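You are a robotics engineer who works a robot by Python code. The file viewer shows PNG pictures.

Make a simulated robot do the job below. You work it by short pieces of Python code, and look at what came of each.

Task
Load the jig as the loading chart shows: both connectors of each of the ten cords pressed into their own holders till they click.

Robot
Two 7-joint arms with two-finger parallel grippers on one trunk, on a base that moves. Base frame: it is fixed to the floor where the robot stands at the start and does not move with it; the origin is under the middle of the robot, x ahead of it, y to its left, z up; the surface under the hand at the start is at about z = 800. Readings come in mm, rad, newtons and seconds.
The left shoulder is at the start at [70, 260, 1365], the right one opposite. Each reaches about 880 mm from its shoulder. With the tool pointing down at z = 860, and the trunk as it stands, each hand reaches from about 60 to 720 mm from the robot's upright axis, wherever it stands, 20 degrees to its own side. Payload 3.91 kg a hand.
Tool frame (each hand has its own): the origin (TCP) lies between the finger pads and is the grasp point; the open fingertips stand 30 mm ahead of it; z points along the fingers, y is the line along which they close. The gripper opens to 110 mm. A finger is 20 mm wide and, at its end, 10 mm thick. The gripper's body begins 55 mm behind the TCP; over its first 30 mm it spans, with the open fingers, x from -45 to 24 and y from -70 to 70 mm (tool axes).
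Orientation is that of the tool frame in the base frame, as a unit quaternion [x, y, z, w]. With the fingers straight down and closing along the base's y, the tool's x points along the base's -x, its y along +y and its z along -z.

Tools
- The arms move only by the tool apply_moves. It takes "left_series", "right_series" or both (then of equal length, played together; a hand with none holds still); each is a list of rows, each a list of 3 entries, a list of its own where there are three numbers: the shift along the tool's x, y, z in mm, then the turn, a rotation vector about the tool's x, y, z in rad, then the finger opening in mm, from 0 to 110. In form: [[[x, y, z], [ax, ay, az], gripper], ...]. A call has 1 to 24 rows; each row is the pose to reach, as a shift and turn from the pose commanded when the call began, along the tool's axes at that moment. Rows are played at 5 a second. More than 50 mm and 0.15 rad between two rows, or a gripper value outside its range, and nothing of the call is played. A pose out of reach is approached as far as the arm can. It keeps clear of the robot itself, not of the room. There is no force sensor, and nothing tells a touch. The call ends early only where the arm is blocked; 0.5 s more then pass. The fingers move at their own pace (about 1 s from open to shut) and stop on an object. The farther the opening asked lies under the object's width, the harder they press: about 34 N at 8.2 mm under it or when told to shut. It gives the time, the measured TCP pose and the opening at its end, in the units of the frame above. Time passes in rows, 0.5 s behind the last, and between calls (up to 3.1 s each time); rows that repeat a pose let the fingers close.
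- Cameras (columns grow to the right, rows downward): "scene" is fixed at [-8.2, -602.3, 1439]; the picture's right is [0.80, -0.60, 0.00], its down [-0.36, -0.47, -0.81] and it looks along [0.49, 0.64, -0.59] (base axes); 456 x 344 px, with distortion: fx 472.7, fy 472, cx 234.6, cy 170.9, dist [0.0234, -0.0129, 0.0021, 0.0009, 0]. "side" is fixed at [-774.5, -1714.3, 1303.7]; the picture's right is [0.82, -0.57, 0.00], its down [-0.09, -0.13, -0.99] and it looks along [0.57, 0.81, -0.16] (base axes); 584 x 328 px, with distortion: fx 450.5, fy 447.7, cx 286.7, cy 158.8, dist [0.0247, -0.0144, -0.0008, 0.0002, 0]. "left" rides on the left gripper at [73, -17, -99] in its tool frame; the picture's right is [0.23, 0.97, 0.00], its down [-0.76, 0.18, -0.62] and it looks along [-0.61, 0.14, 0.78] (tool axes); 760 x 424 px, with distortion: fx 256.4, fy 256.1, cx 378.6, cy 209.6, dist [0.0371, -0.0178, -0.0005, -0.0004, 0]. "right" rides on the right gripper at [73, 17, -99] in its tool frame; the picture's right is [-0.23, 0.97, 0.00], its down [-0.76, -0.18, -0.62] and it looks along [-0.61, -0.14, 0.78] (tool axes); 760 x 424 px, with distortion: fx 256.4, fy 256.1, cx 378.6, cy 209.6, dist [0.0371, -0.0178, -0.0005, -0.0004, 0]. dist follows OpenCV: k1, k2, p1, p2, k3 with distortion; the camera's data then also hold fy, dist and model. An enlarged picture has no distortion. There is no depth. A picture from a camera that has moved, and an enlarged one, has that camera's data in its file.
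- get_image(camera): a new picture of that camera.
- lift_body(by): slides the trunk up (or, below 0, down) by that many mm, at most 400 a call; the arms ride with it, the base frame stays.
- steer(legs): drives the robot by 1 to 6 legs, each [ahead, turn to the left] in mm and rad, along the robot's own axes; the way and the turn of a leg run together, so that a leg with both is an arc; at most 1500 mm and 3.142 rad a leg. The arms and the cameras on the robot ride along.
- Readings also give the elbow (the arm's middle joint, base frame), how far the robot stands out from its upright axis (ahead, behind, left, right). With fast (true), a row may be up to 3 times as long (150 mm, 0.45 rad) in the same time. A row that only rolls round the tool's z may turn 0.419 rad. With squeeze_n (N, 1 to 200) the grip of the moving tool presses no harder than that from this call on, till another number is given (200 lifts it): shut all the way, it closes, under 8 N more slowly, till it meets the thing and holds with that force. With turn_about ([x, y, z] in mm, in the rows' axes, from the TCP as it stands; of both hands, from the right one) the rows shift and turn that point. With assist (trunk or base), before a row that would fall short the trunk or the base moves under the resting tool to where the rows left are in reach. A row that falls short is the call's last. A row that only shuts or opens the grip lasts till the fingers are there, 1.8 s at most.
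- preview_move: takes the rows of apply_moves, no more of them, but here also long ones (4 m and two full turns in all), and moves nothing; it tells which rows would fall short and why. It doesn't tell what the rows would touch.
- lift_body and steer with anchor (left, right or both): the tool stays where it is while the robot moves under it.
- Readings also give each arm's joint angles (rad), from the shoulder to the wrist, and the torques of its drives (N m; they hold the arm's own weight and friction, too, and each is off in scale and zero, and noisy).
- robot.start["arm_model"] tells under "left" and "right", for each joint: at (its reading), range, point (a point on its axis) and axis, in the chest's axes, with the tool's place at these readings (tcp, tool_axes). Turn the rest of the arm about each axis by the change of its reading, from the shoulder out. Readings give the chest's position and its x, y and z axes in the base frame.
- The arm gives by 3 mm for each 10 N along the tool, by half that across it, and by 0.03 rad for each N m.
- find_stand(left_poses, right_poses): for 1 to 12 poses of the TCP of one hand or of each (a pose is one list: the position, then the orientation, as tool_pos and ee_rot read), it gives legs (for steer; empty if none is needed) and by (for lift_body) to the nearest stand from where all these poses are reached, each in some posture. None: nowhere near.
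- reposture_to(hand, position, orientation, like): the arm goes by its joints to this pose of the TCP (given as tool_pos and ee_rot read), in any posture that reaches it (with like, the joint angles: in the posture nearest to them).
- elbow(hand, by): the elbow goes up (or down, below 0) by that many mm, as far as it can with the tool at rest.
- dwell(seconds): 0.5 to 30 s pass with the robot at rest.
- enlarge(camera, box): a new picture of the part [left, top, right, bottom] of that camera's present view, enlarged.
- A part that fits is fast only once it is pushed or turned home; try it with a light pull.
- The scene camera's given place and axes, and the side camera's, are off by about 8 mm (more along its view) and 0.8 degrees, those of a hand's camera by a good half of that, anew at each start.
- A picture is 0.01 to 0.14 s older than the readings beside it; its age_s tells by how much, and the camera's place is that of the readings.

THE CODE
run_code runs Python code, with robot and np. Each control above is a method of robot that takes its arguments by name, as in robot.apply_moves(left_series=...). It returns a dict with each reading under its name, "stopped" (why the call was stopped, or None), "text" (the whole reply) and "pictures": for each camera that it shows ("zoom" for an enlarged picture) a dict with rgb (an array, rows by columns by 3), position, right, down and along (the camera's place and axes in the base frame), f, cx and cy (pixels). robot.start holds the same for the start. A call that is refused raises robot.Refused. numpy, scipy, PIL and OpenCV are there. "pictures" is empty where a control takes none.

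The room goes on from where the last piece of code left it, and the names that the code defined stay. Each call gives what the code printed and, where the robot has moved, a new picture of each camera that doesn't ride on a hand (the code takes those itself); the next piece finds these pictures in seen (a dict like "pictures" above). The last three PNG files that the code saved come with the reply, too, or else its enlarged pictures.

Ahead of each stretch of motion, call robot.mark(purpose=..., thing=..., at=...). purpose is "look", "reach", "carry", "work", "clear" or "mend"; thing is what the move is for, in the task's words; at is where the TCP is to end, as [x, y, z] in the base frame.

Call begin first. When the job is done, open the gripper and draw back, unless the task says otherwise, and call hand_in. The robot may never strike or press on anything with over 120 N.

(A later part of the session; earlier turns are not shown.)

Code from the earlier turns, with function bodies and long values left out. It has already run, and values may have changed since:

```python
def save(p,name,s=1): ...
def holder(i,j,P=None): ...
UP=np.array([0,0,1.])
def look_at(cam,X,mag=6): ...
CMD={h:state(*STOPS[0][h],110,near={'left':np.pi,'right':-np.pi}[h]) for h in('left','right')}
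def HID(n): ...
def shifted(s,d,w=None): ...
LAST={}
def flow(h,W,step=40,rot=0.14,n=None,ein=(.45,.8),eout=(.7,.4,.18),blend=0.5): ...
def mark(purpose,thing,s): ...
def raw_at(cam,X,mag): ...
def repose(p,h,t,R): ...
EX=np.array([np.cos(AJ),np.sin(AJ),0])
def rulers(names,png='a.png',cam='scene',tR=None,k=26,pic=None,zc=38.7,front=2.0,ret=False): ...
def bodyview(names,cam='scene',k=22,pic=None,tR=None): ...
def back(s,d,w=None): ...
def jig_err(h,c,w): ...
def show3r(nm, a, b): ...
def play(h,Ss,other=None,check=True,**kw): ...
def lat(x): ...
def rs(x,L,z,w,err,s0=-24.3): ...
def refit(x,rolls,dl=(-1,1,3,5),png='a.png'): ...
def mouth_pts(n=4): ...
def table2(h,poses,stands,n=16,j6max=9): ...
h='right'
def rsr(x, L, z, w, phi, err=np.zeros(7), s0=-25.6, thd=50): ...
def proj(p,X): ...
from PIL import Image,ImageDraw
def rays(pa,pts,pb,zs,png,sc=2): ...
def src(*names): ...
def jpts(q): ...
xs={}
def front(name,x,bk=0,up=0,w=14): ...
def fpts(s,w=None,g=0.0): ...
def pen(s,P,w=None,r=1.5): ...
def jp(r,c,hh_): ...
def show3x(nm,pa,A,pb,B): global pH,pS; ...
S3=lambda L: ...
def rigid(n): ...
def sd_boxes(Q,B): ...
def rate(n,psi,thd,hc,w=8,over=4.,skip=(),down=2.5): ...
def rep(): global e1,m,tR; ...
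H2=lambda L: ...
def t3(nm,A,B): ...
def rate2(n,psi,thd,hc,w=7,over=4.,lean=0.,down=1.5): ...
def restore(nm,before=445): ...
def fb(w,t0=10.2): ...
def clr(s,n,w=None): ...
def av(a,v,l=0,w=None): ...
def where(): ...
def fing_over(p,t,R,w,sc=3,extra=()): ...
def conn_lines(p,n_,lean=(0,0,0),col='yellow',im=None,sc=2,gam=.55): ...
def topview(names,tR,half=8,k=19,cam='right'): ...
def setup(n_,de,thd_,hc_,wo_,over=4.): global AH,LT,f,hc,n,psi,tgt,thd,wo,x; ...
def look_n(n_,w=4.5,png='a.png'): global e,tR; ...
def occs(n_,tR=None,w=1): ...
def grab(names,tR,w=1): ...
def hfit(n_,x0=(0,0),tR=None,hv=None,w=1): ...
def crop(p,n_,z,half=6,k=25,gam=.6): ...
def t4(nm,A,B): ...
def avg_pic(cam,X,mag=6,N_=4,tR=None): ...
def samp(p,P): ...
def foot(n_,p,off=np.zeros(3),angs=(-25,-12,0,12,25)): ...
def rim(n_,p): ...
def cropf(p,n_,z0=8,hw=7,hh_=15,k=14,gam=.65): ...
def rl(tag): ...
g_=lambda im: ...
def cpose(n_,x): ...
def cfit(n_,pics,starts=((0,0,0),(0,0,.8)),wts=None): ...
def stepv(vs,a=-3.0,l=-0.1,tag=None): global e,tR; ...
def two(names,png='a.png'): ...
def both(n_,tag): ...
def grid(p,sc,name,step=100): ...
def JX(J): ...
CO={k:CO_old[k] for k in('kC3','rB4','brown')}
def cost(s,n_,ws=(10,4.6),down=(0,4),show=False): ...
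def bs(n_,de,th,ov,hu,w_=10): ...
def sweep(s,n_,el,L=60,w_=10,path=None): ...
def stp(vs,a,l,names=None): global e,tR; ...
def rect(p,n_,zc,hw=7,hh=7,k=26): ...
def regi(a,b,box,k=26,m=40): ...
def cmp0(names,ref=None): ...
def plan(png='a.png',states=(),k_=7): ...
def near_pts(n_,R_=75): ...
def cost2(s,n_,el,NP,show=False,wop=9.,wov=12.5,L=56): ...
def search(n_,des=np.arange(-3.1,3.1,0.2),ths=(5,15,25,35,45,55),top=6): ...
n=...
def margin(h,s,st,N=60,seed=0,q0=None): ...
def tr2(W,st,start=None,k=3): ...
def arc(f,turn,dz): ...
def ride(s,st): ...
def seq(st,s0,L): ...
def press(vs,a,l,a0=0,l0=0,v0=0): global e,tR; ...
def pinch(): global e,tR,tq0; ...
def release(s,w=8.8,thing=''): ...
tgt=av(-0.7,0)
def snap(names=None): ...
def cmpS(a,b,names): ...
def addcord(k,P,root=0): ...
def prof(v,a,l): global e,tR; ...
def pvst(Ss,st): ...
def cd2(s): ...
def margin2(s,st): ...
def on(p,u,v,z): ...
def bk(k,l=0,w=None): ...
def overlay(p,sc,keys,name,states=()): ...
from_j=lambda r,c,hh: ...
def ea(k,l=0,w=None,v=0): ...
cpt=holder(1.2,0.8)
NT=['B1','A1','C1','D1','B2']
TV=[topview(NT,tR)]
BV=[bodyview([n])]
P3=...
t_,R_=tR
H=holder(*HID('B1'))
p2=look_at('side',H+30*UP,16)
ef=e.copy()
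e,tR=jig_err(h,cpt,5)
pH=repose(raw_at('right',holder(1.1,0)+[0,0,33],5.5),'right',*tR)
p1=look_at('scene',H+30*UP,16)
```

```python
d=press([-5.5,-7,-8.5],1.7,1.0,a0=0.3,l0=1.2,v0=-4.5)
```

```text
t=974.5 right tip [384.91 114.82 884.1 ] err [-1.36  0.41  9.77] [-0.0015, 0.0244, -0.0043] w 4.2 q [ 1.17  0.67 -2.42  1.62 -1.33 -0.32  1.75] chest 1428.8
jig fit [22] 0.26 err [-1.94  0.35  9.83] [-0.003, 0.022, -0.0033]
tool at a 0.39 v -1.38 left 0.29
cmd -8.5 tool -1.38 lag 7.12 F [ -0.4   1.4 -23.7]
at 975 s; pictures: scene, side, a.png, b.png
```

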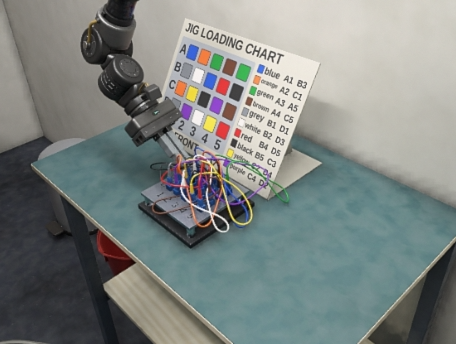

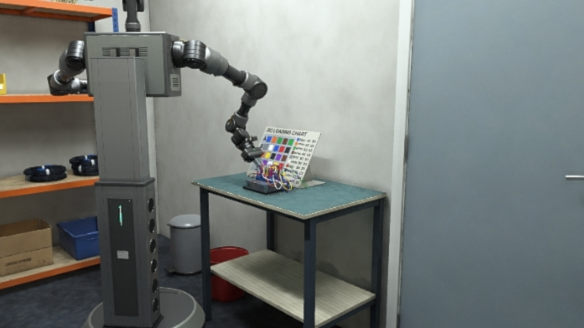

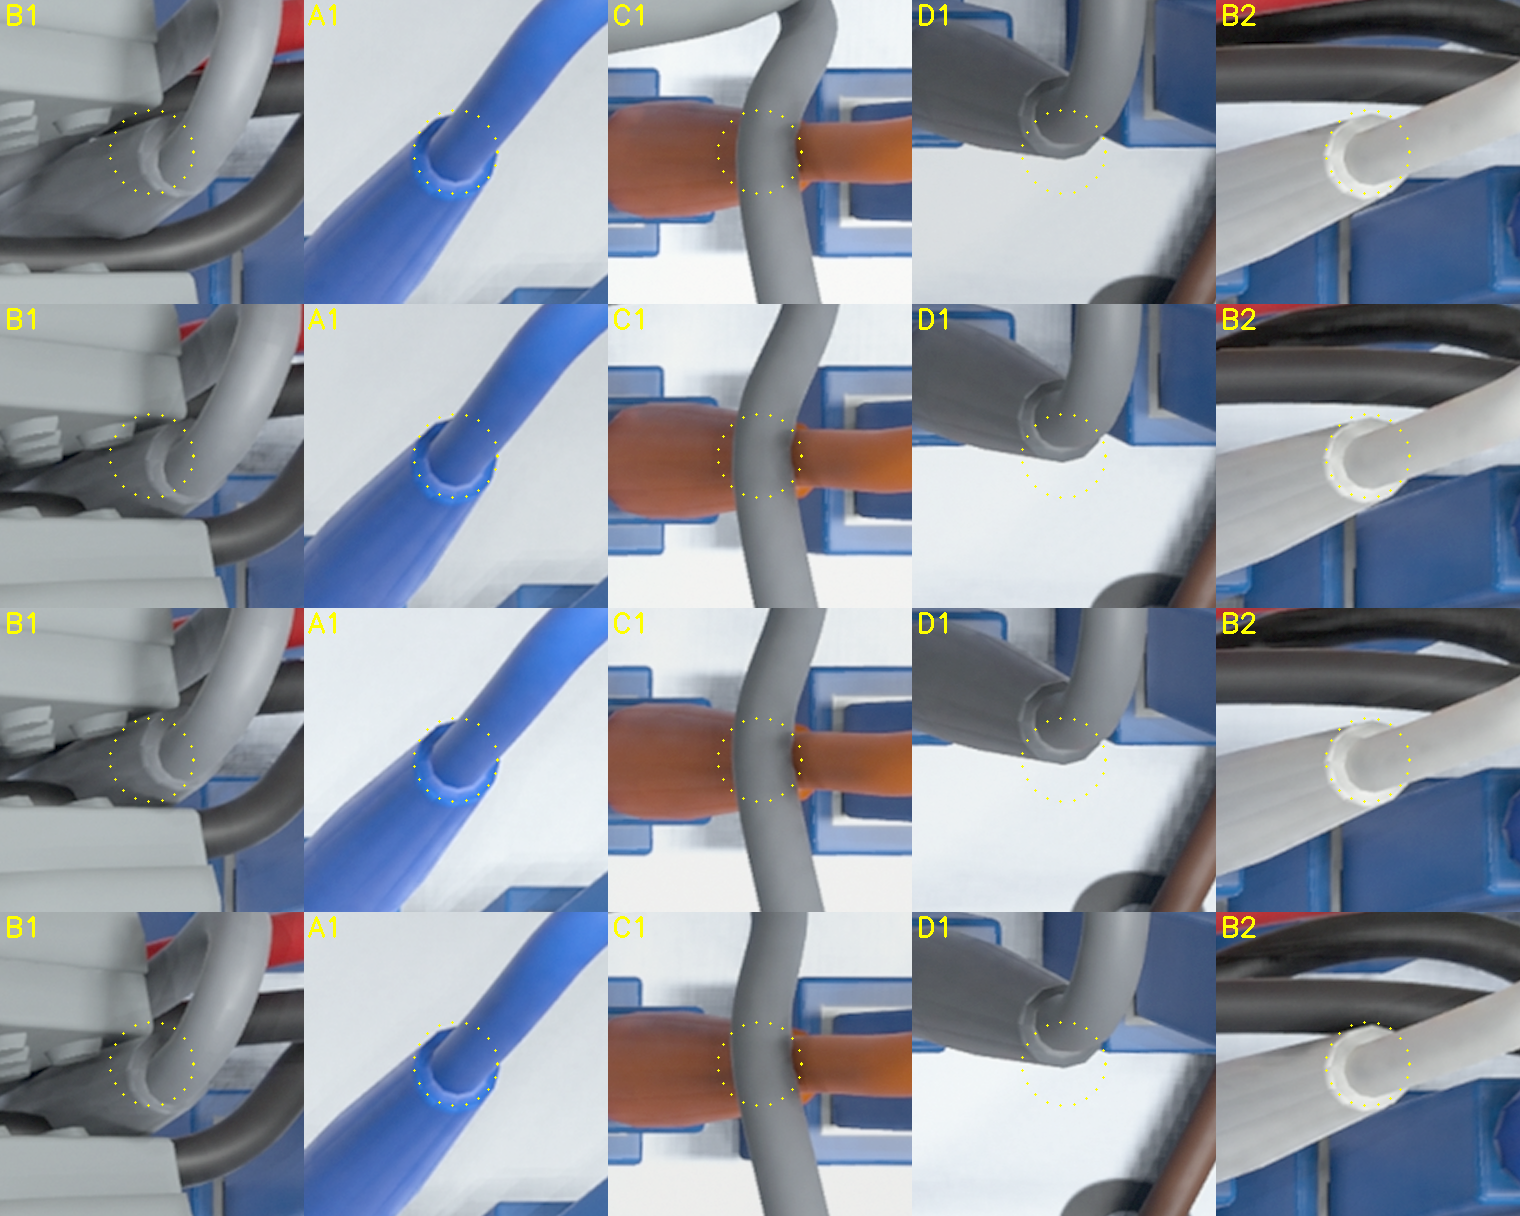

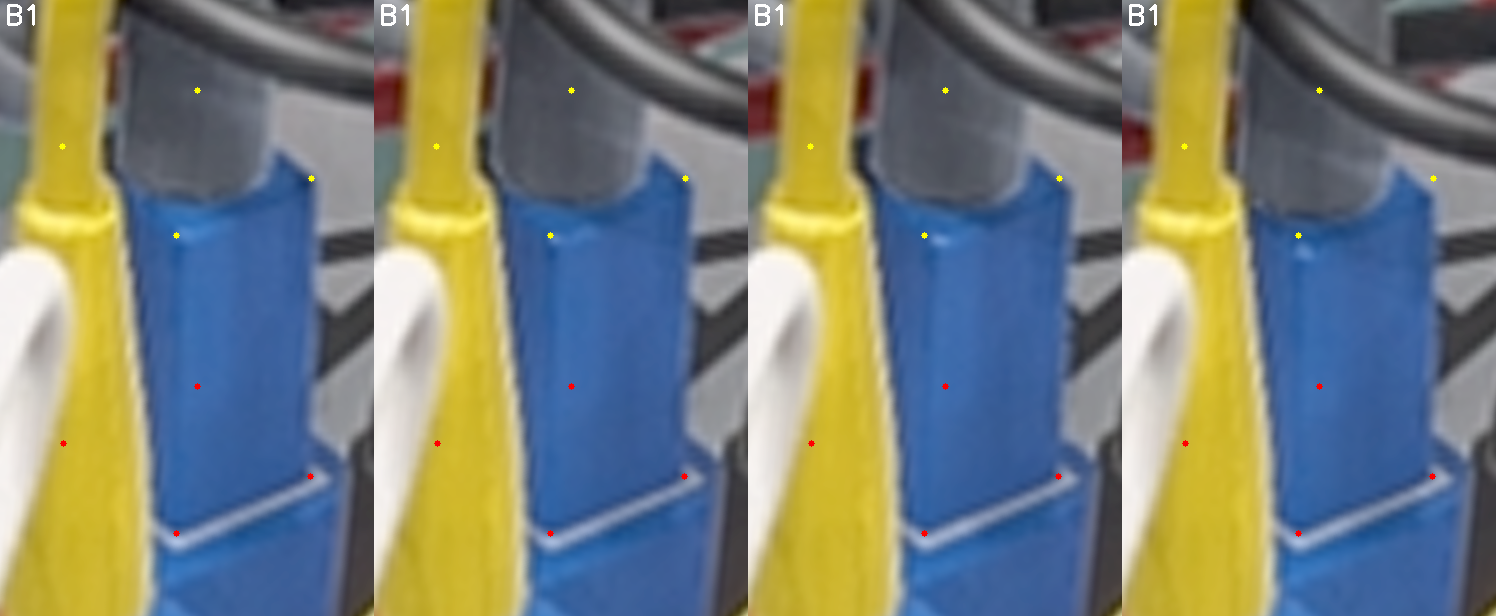

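```python
d=press([-8,-5.5,-3,-1.5],2.0,0.9,a0=2.0,l0=1.3,v0=-8.5)
```

```text
t=975.6 right tip [384.09 115.33 883.75] err [-2.    0.66  2.42] [-0.0033, 0.0057, -0.0085] w 4.2 q [ 1.18  0.68 -2.42  1.64 -1.32 -0.33  1.75] chest 1428.1
jig fit [27] 0.19 err [-1.6   0.43  2.58] [-0.0044, 0.0049, -0.0066]
tool at a 0.67 v -1.63 left 0.53
cmd -1.5 tool -1.63 lag -0.13 F [-0.4  2.6 -3.6]
at 976 s; pictures: scene, side, a.png, b.png
```

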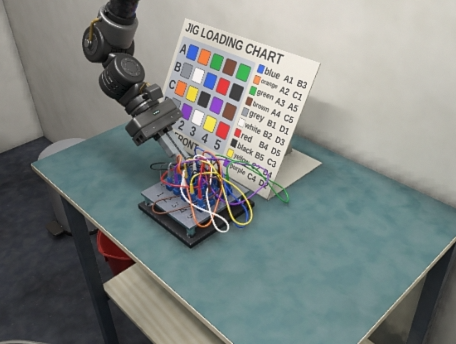

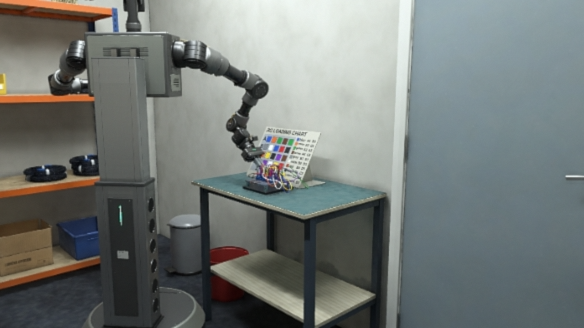

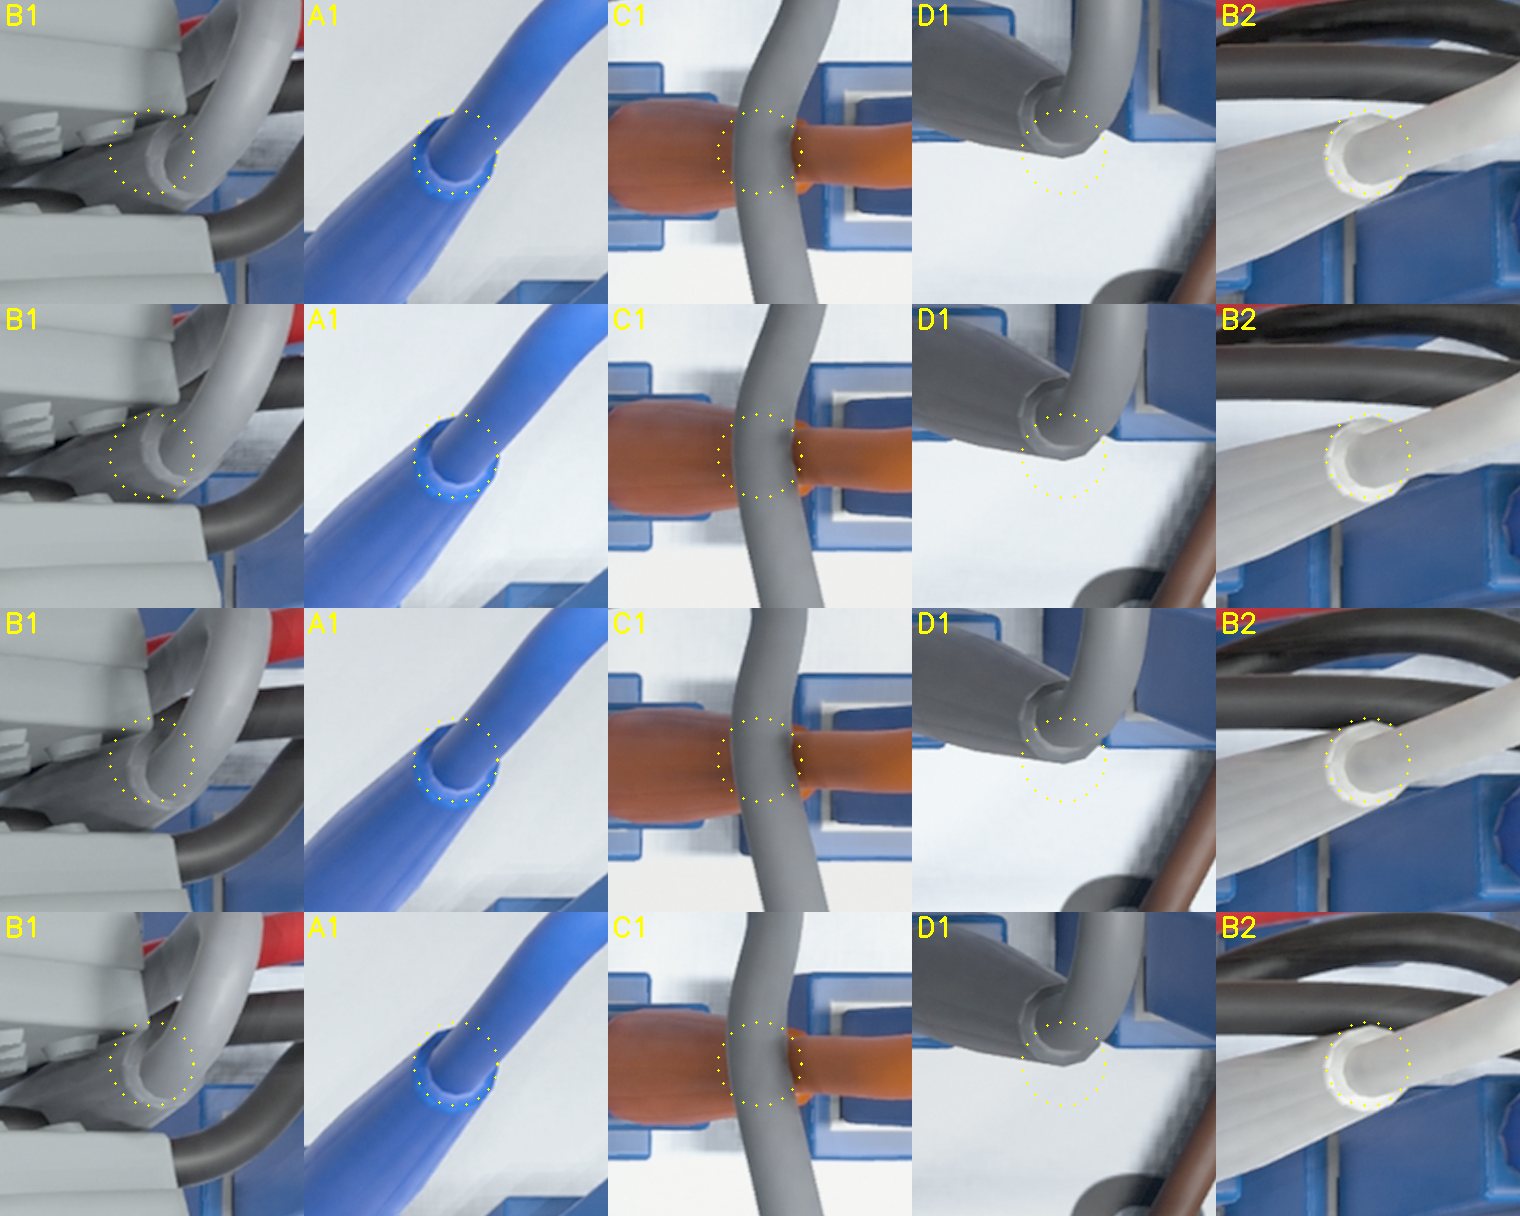

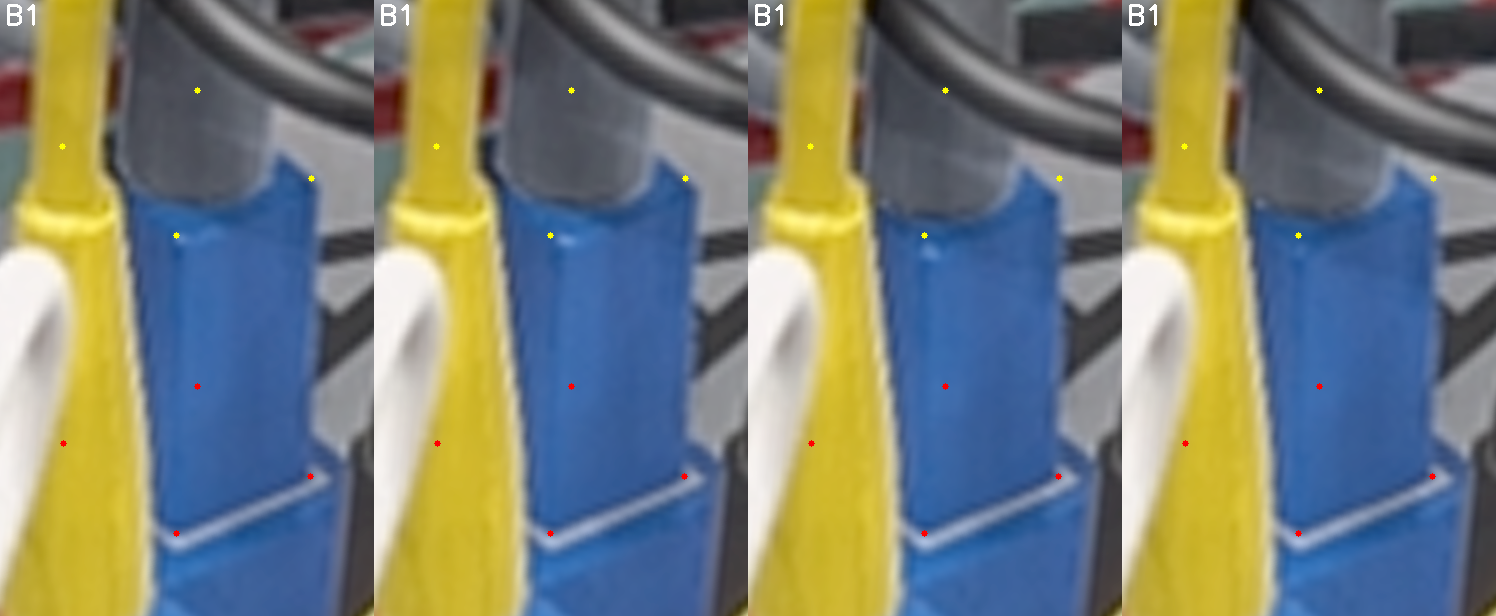

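```python
s=CMD[h].copy();mark('clear','B1 connector of the grey cord',bk(30))
release(s,12)
if LAST[h+'_gripper_width']>9:
    s1=shifted(s,0,12)
    play(h,[back(s1,2.5),back(s1,6),back(s1,9.5),back(s1,12)],check=False,squeeze_n=200)
e,tR=jig_err(h,cpt,12);d=where()
TV.append(topview(NT,tR));BV.append(bodyview([n]));Image.fromarray(np.hstack(BV[-2:]+[bodyview(['C1','D1'])])).save('c.png')
pH=repose(raw_at('right',holder(1.1,0)+[0,0,33],4.5),'right',*tR);save(pH,'a.png',2)
pS=look_at('scene',holder(1.1,0.0)+[0,0,30],7);save(pS,'b.png',2.4)
```

```text
t=976.8 right tip [384.27 115.38 883.6 ] err [-1.82  0.7   2.27] [-0.0027, 0.0051, -0.01] w 5.1 q [ 1.18  0.68 -2.42  1.64 -1.32 -0.33  1.74] chest 1428.3
t=978.0 right tip [386.15 114.74 882.73] err [0.07 0.07 1.4 ] [0.0008, 0.0, -0.0079] w 11.1 q [ 1.18  0.68 -2.42  1.64 -1.32 -0.34  1.74] chest 1428.7
t=979.2 right tip [384.03 123.94 889.5 ] err [ 0.46  1.16 -0.31] [0.0005, -0.0012, -0.007] w 11.1 q [ 1.2   0.68 -2.4   1.66 -1.35 -0.33  1.76] chest 1428.7
jig fit [30] 0.24 err [0.11 1.02 0.53] [0.0001, -0.002, -0.0057]
tool at a 9.21 v 4.80 left 2.34
at 979 s; pictures: scene, side, c.png, a.png, b.png
```

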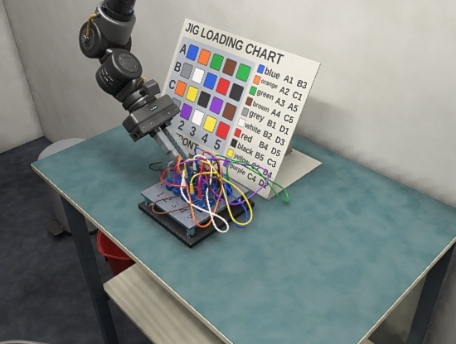

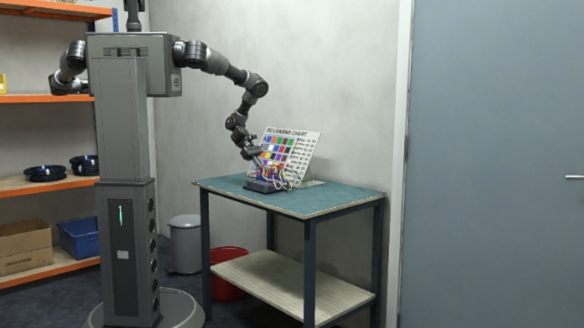

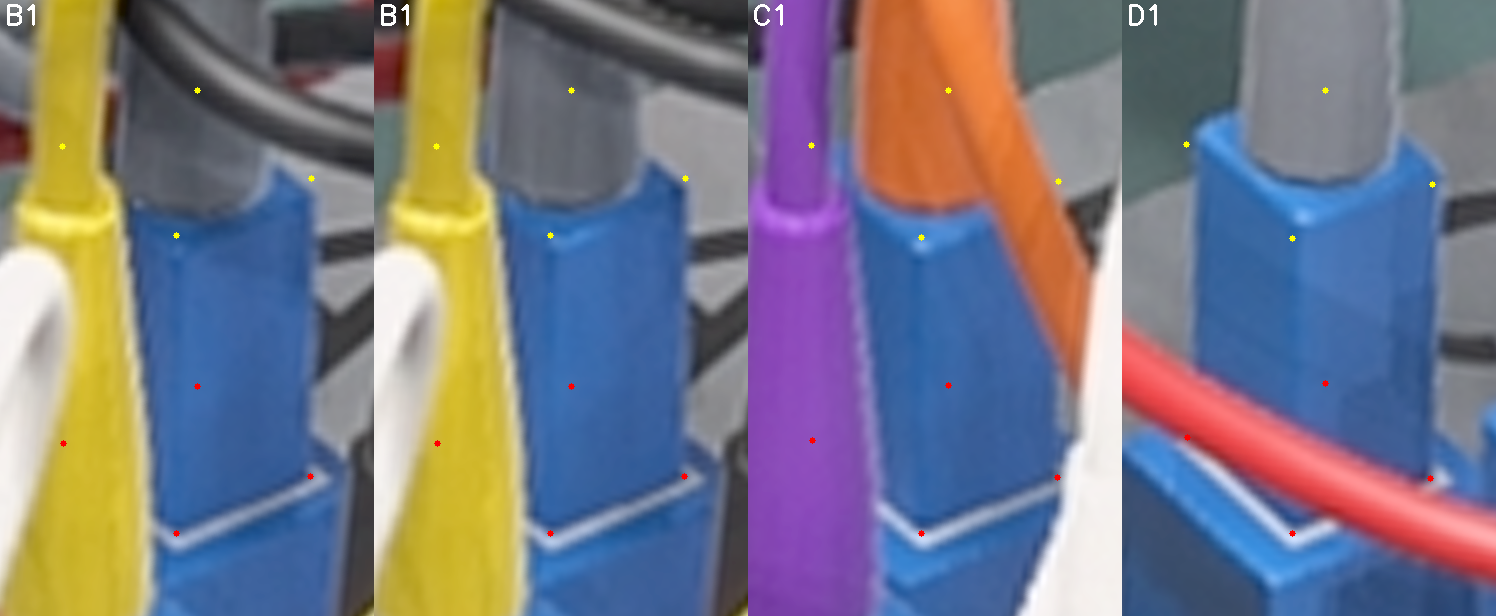

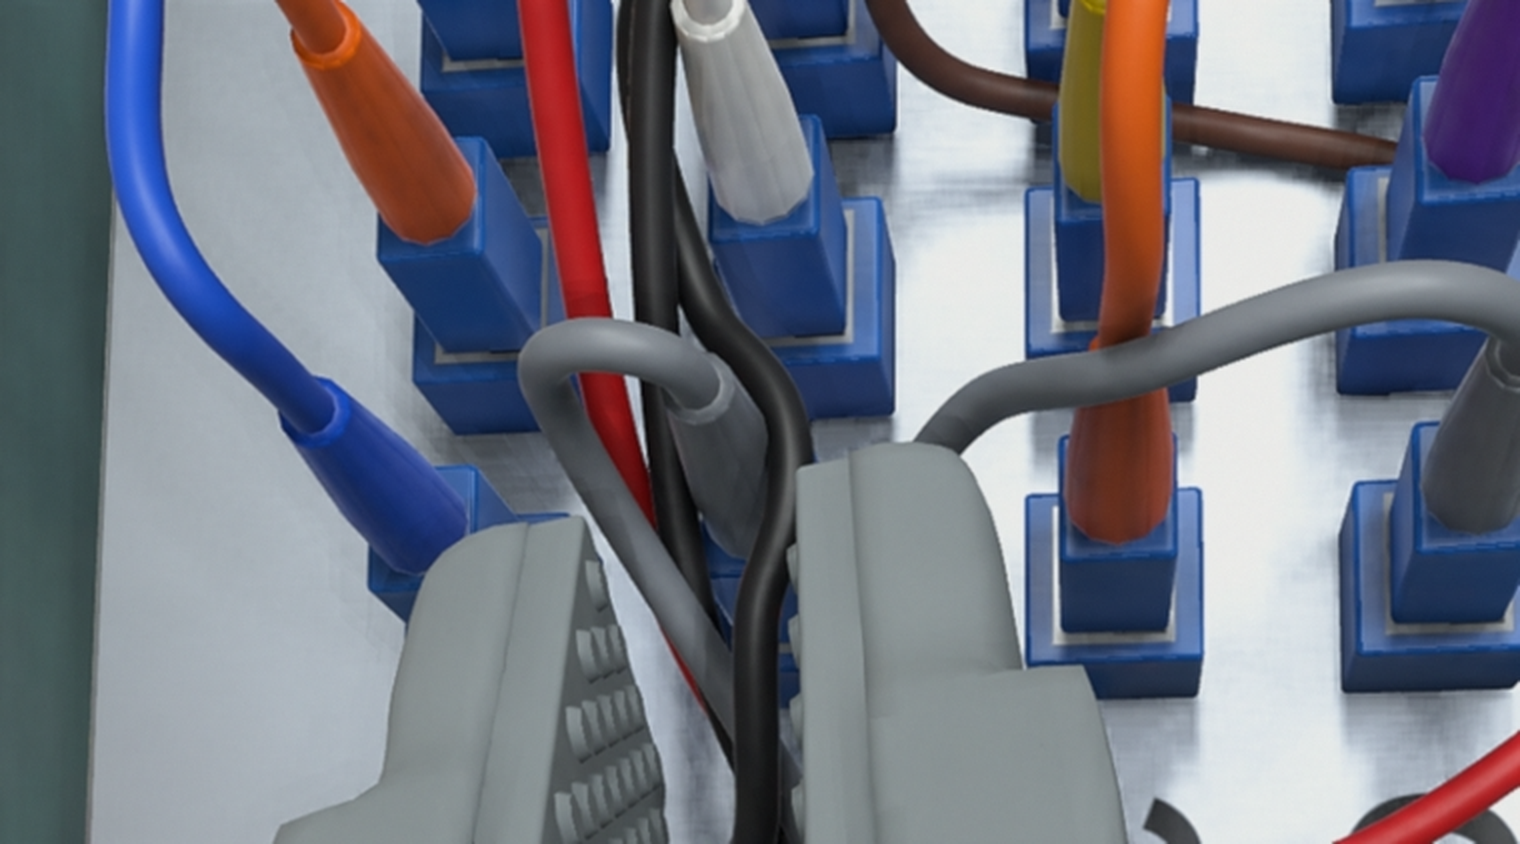

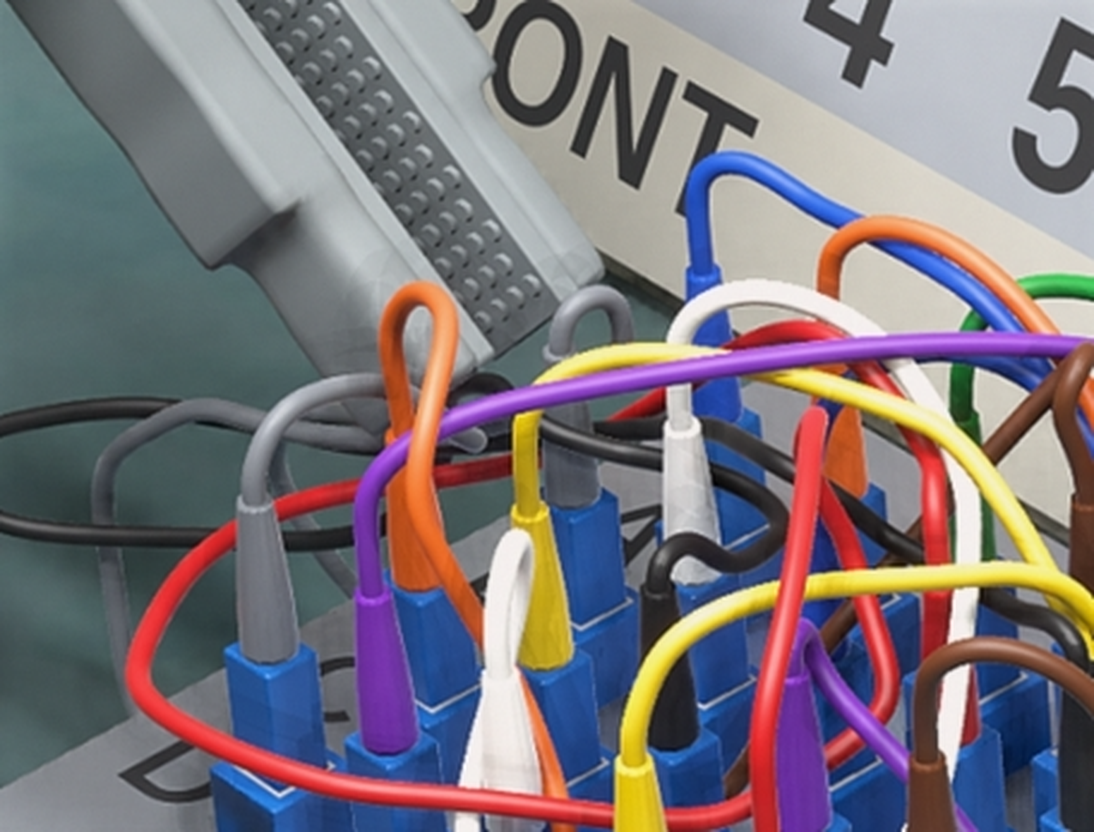

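```python
ef=e.copy();ef[3:]=0
W=[av(14,12,1.5,12)-ef,av(21,25,0,12)-ef]
play(h,flow(h,W,step=9),check=False)
e,tR=jig_err(h,cpt,12);d=where()
Image.fromarray(bodyview(['B1','C1','D1','C2'])).save('c.png')
pH=repose(raw_at('right',holder(1.9,0)+[0,0,33],3.2),'right',*tR);save(pH,'a.png',2)
pS=look_at('scene',holder(1.9,0.0)+[0,0,30],6);save(pS,'b.png',3)
```

```text
t=980.9 right tip [377.38 134.77 910.71] err [-0.46  1.42  0.7 ] [0.001, -0.0008, -0.0076] w 11.1 q [ 1.24  0.68 -2.39  1.74 -1.4  -0.31  1.82] chest 1428.7
jig fit [48] 0.29 err [-0.07  1.22  1.43] [0.0004, -0.0015, -0.0071]
tool at a 21.25 v 25.91 left -0.11
at 981 s; pictures: scene, side, c.png, a.png, b.png
```

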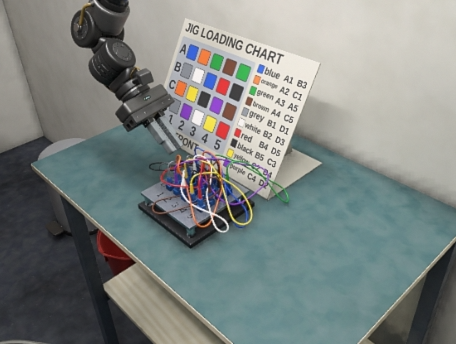

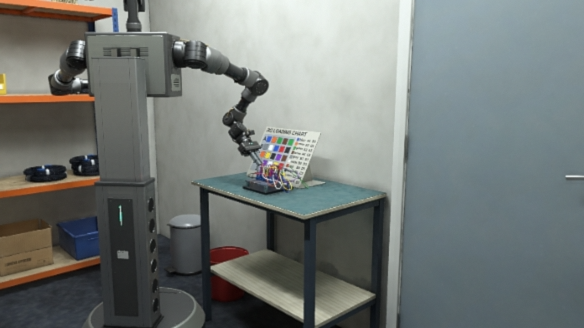

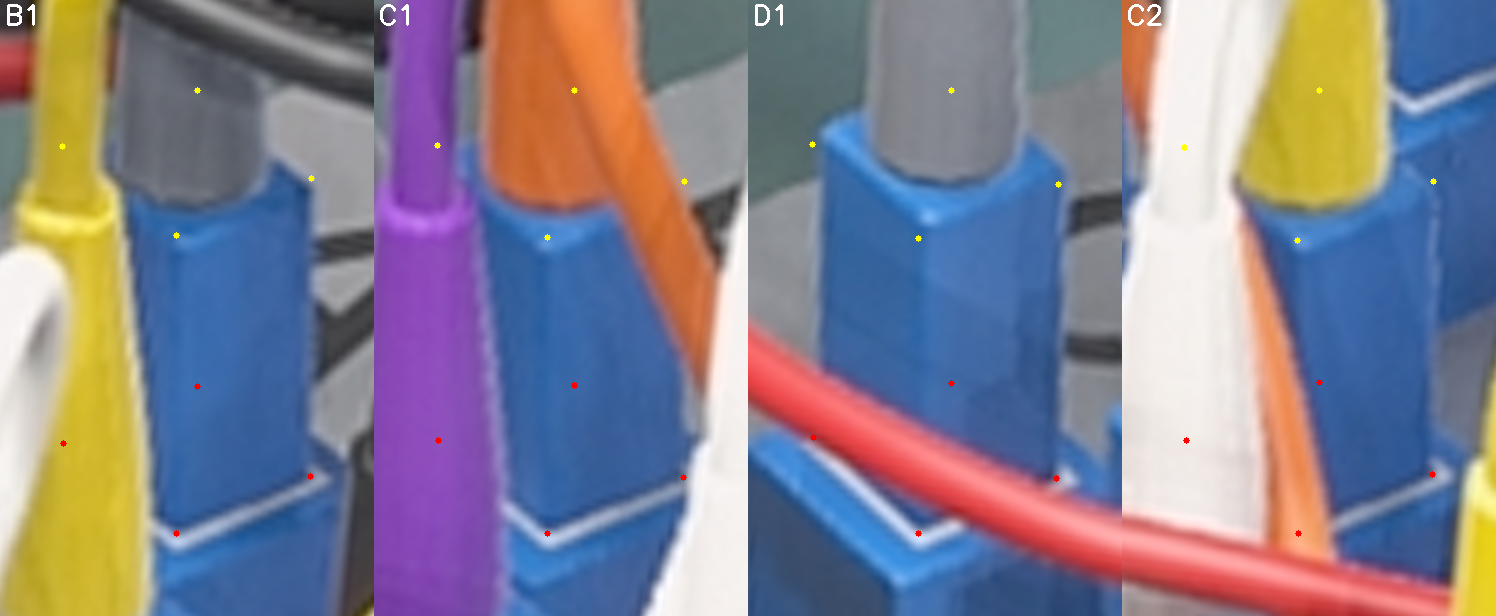

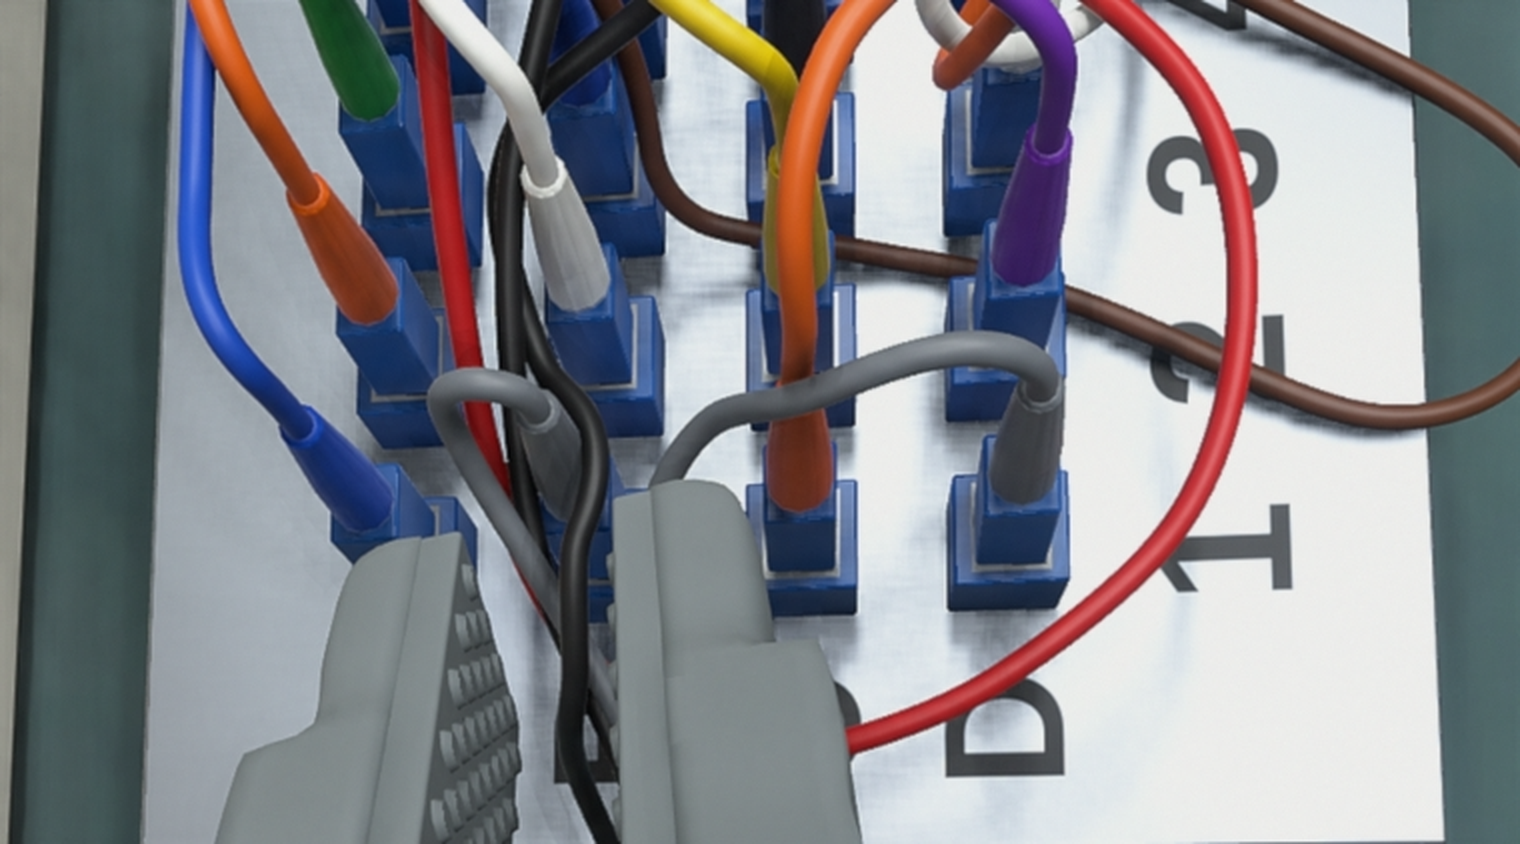

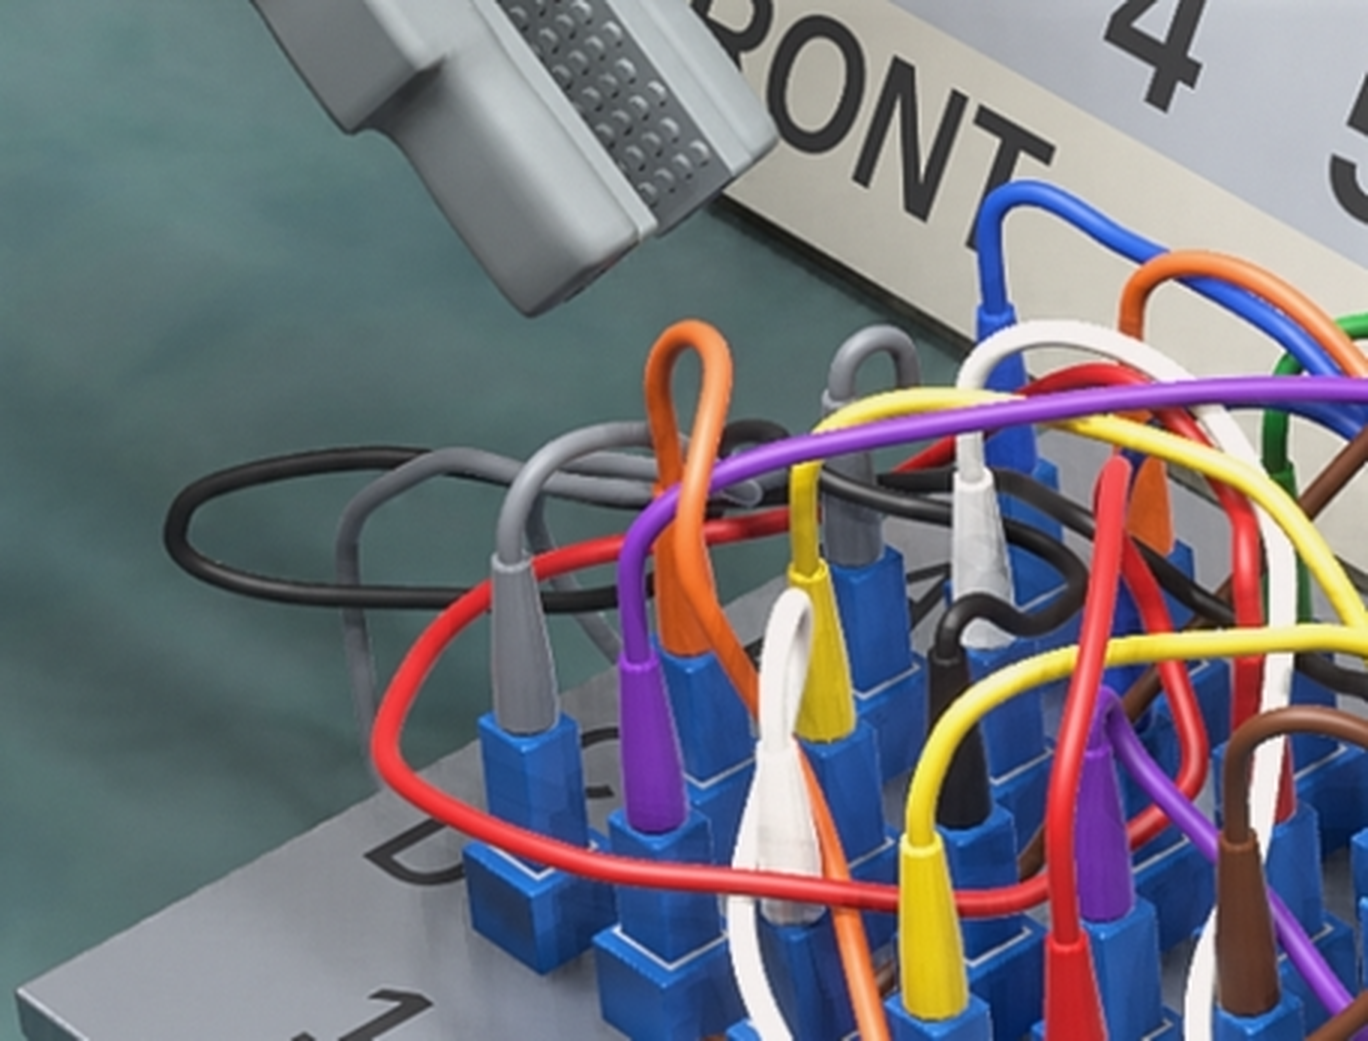

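```python
Image.fromarray(topview(['D1','C1','B1','D2','A2'],tR)).save('a.png');Image.fromarray(rulers(['D1','C1','B1','D2','A2'],ret=True)).save('b.png')
P=show3r('gD1',[(1040,395),(1035,368),(1000,348),(950,350),(880,368),(820,392),(750,405),(700,430),(672,470)],[(513,560),(518,510),(540,465),(580,442),(630,435),(680,445),(720,475),(755,495),(735,500)])
P2=show3r('red',[(1240,300),(1225,420),(1180,520),(1100,610),(1000,685),(920,718),(855,740)],[(900,905),(750,885),(600,865),(480,830),(400,785),(382,740),(400,680),(440,620),(490,588),(560,562),(620,552)])
```

```text
gD1 [[2.95, 0.97, 38.5, 0.63], [2.92, 1.01, 42.28, 0.03], [2.77, 0.99, 47.82, 0.01], [2.59, 0.98, 48.9, 0.02], [2.34, 0.95, 47.49, 0.0], [2.12, 0.91, 44.93, 0.04], [1.85, 0.97, 39.79, 0.01], [1.63, 0.98, 33.24, 0.0], [1.5, 0.88, 29.65, 0.0]]
red [[3.85, 1.61, 22.96, 0.1], [3.8, 1.14, 20.28, 0.03], [3.62, 0.73, 19.08, 0.22], [3.3, 0.38, 16.07, 0.04], [2.88, 0.07, 15.42, 0.0], [2.54, -0.07, 15.03, 0.02], [2.25, -0.15, 13.54, 0.07]]
at 981 s; pictures: a.png, b.png
```

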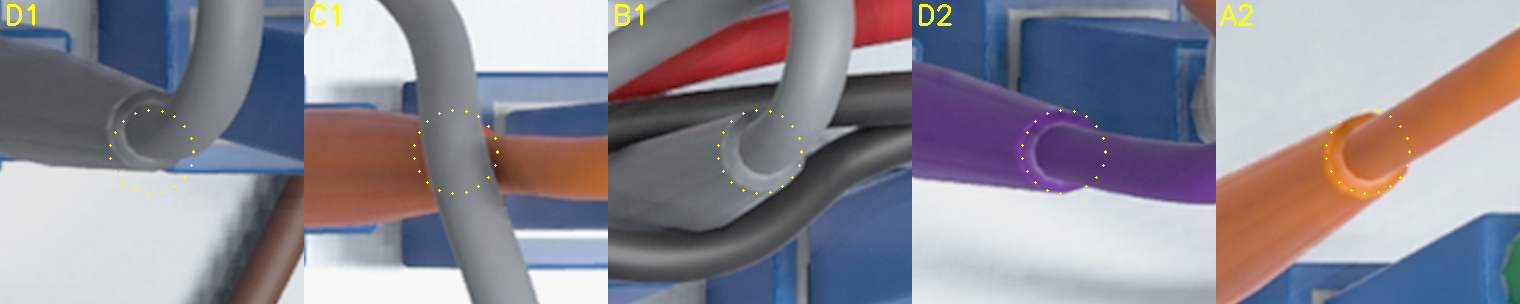

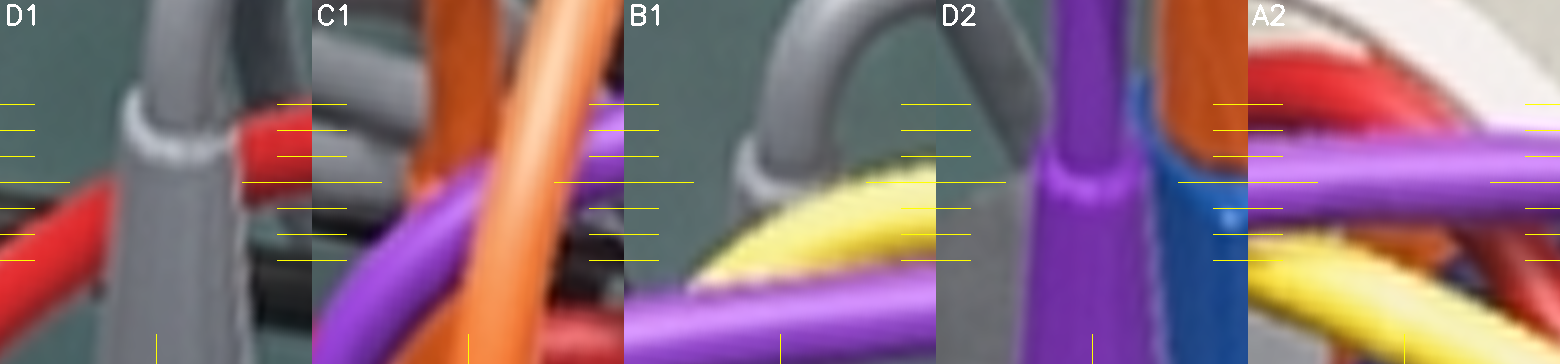

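```python
addcord('gD1',np.vstack([P,[from_j(1.35,0.5,24),from_j(1.4,0,20)]]))
addcord('rB4',np.vstack([CO['rB4'][:7],[from_j(0.75,1.0,26),from_j(0.95,0.5,19),from_j(1.5,0.05,14)],P2[::-1]]))
ef=e.copy();ef[3:]=0
xs['D1']=np.r_[1.2*EX[:2],0.7]
setup('D1',-1.35,32,33.5-3.8*np.tan(np.radians(32)),9.6,3.8)
el=np.radians(52)
W=[ea(27,0,12)-ef,ea(14,0,12)-ef,ea(8,0,12)-ef]
Ss=flow(h,W,step=16)
for s in Ss: print(np.round(s,2),clr(s+ef,'D1'))
print(clr(tgt,'D1',12),clr(av(0,-4,0,12),'D1'))
mark('reach','D1 connector of the grey cord',tgt)
if all(not clr(s+ef,'D1')[1] for s in Ss):
    play(h,Ss)
    cpt=holder(2.5,0.8)
    e,tR=jig_err(h,cpt,12);d=where()
    NT=['D1','C1','D2','C2','B1'];TV=[topview(NT,tR)];BV=[bodyview([n])]
    pH=repose(raw_at('right',holder(2.8,0)+[0,0,33],4.5),'right',*tR);save(pH,'a.png',2)
    Image.fromarray(TV[0]).save('b.png')
```

```text
[371.95 132.15 909.67  -1.26   0.76   0.    12.  ] ({}, {})
[361.47 129.96 909.01  -1.25   0.7    0.    12.  ] ({}, {})
[348.44 126.9  907.73  -1.24   0.64   0.    12.  ] ({}, {})
[335.94 122.8  905.01  -1.22   0.57   0.    12.  ] ({}, {})
[334.36 117.57 898.6   -1.22   0.56   0.    12.  ] ({}, {})
[335.51 114.42 894.31  -1.22   0.56   0.    12.  ] ({}, {})
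[336.03 113.01 892.38  -1.22   0.56   0.    12.  ] ({}, {})
({'C1': 3.9}, {}) ({'C1': 3.7}, {})
t=982.7 right tip [336.84 114.03 892.76] err [0.81 1.02 0.38] [-0.0001, -0.0043, -0.0019] w 11.1 q [ 1.18  0.87 -2.34  1.95 -1.25 -0.57  1.76] chest 1430.1
jig fit [46] 0.19 err [1.15 0.52 0.95] [-0.0001, -0.0042, -0.0016]
tool at a 3.84 v 5.82 left 0.91
at 983 s; pictures: scene, side, a.png, b.png
```

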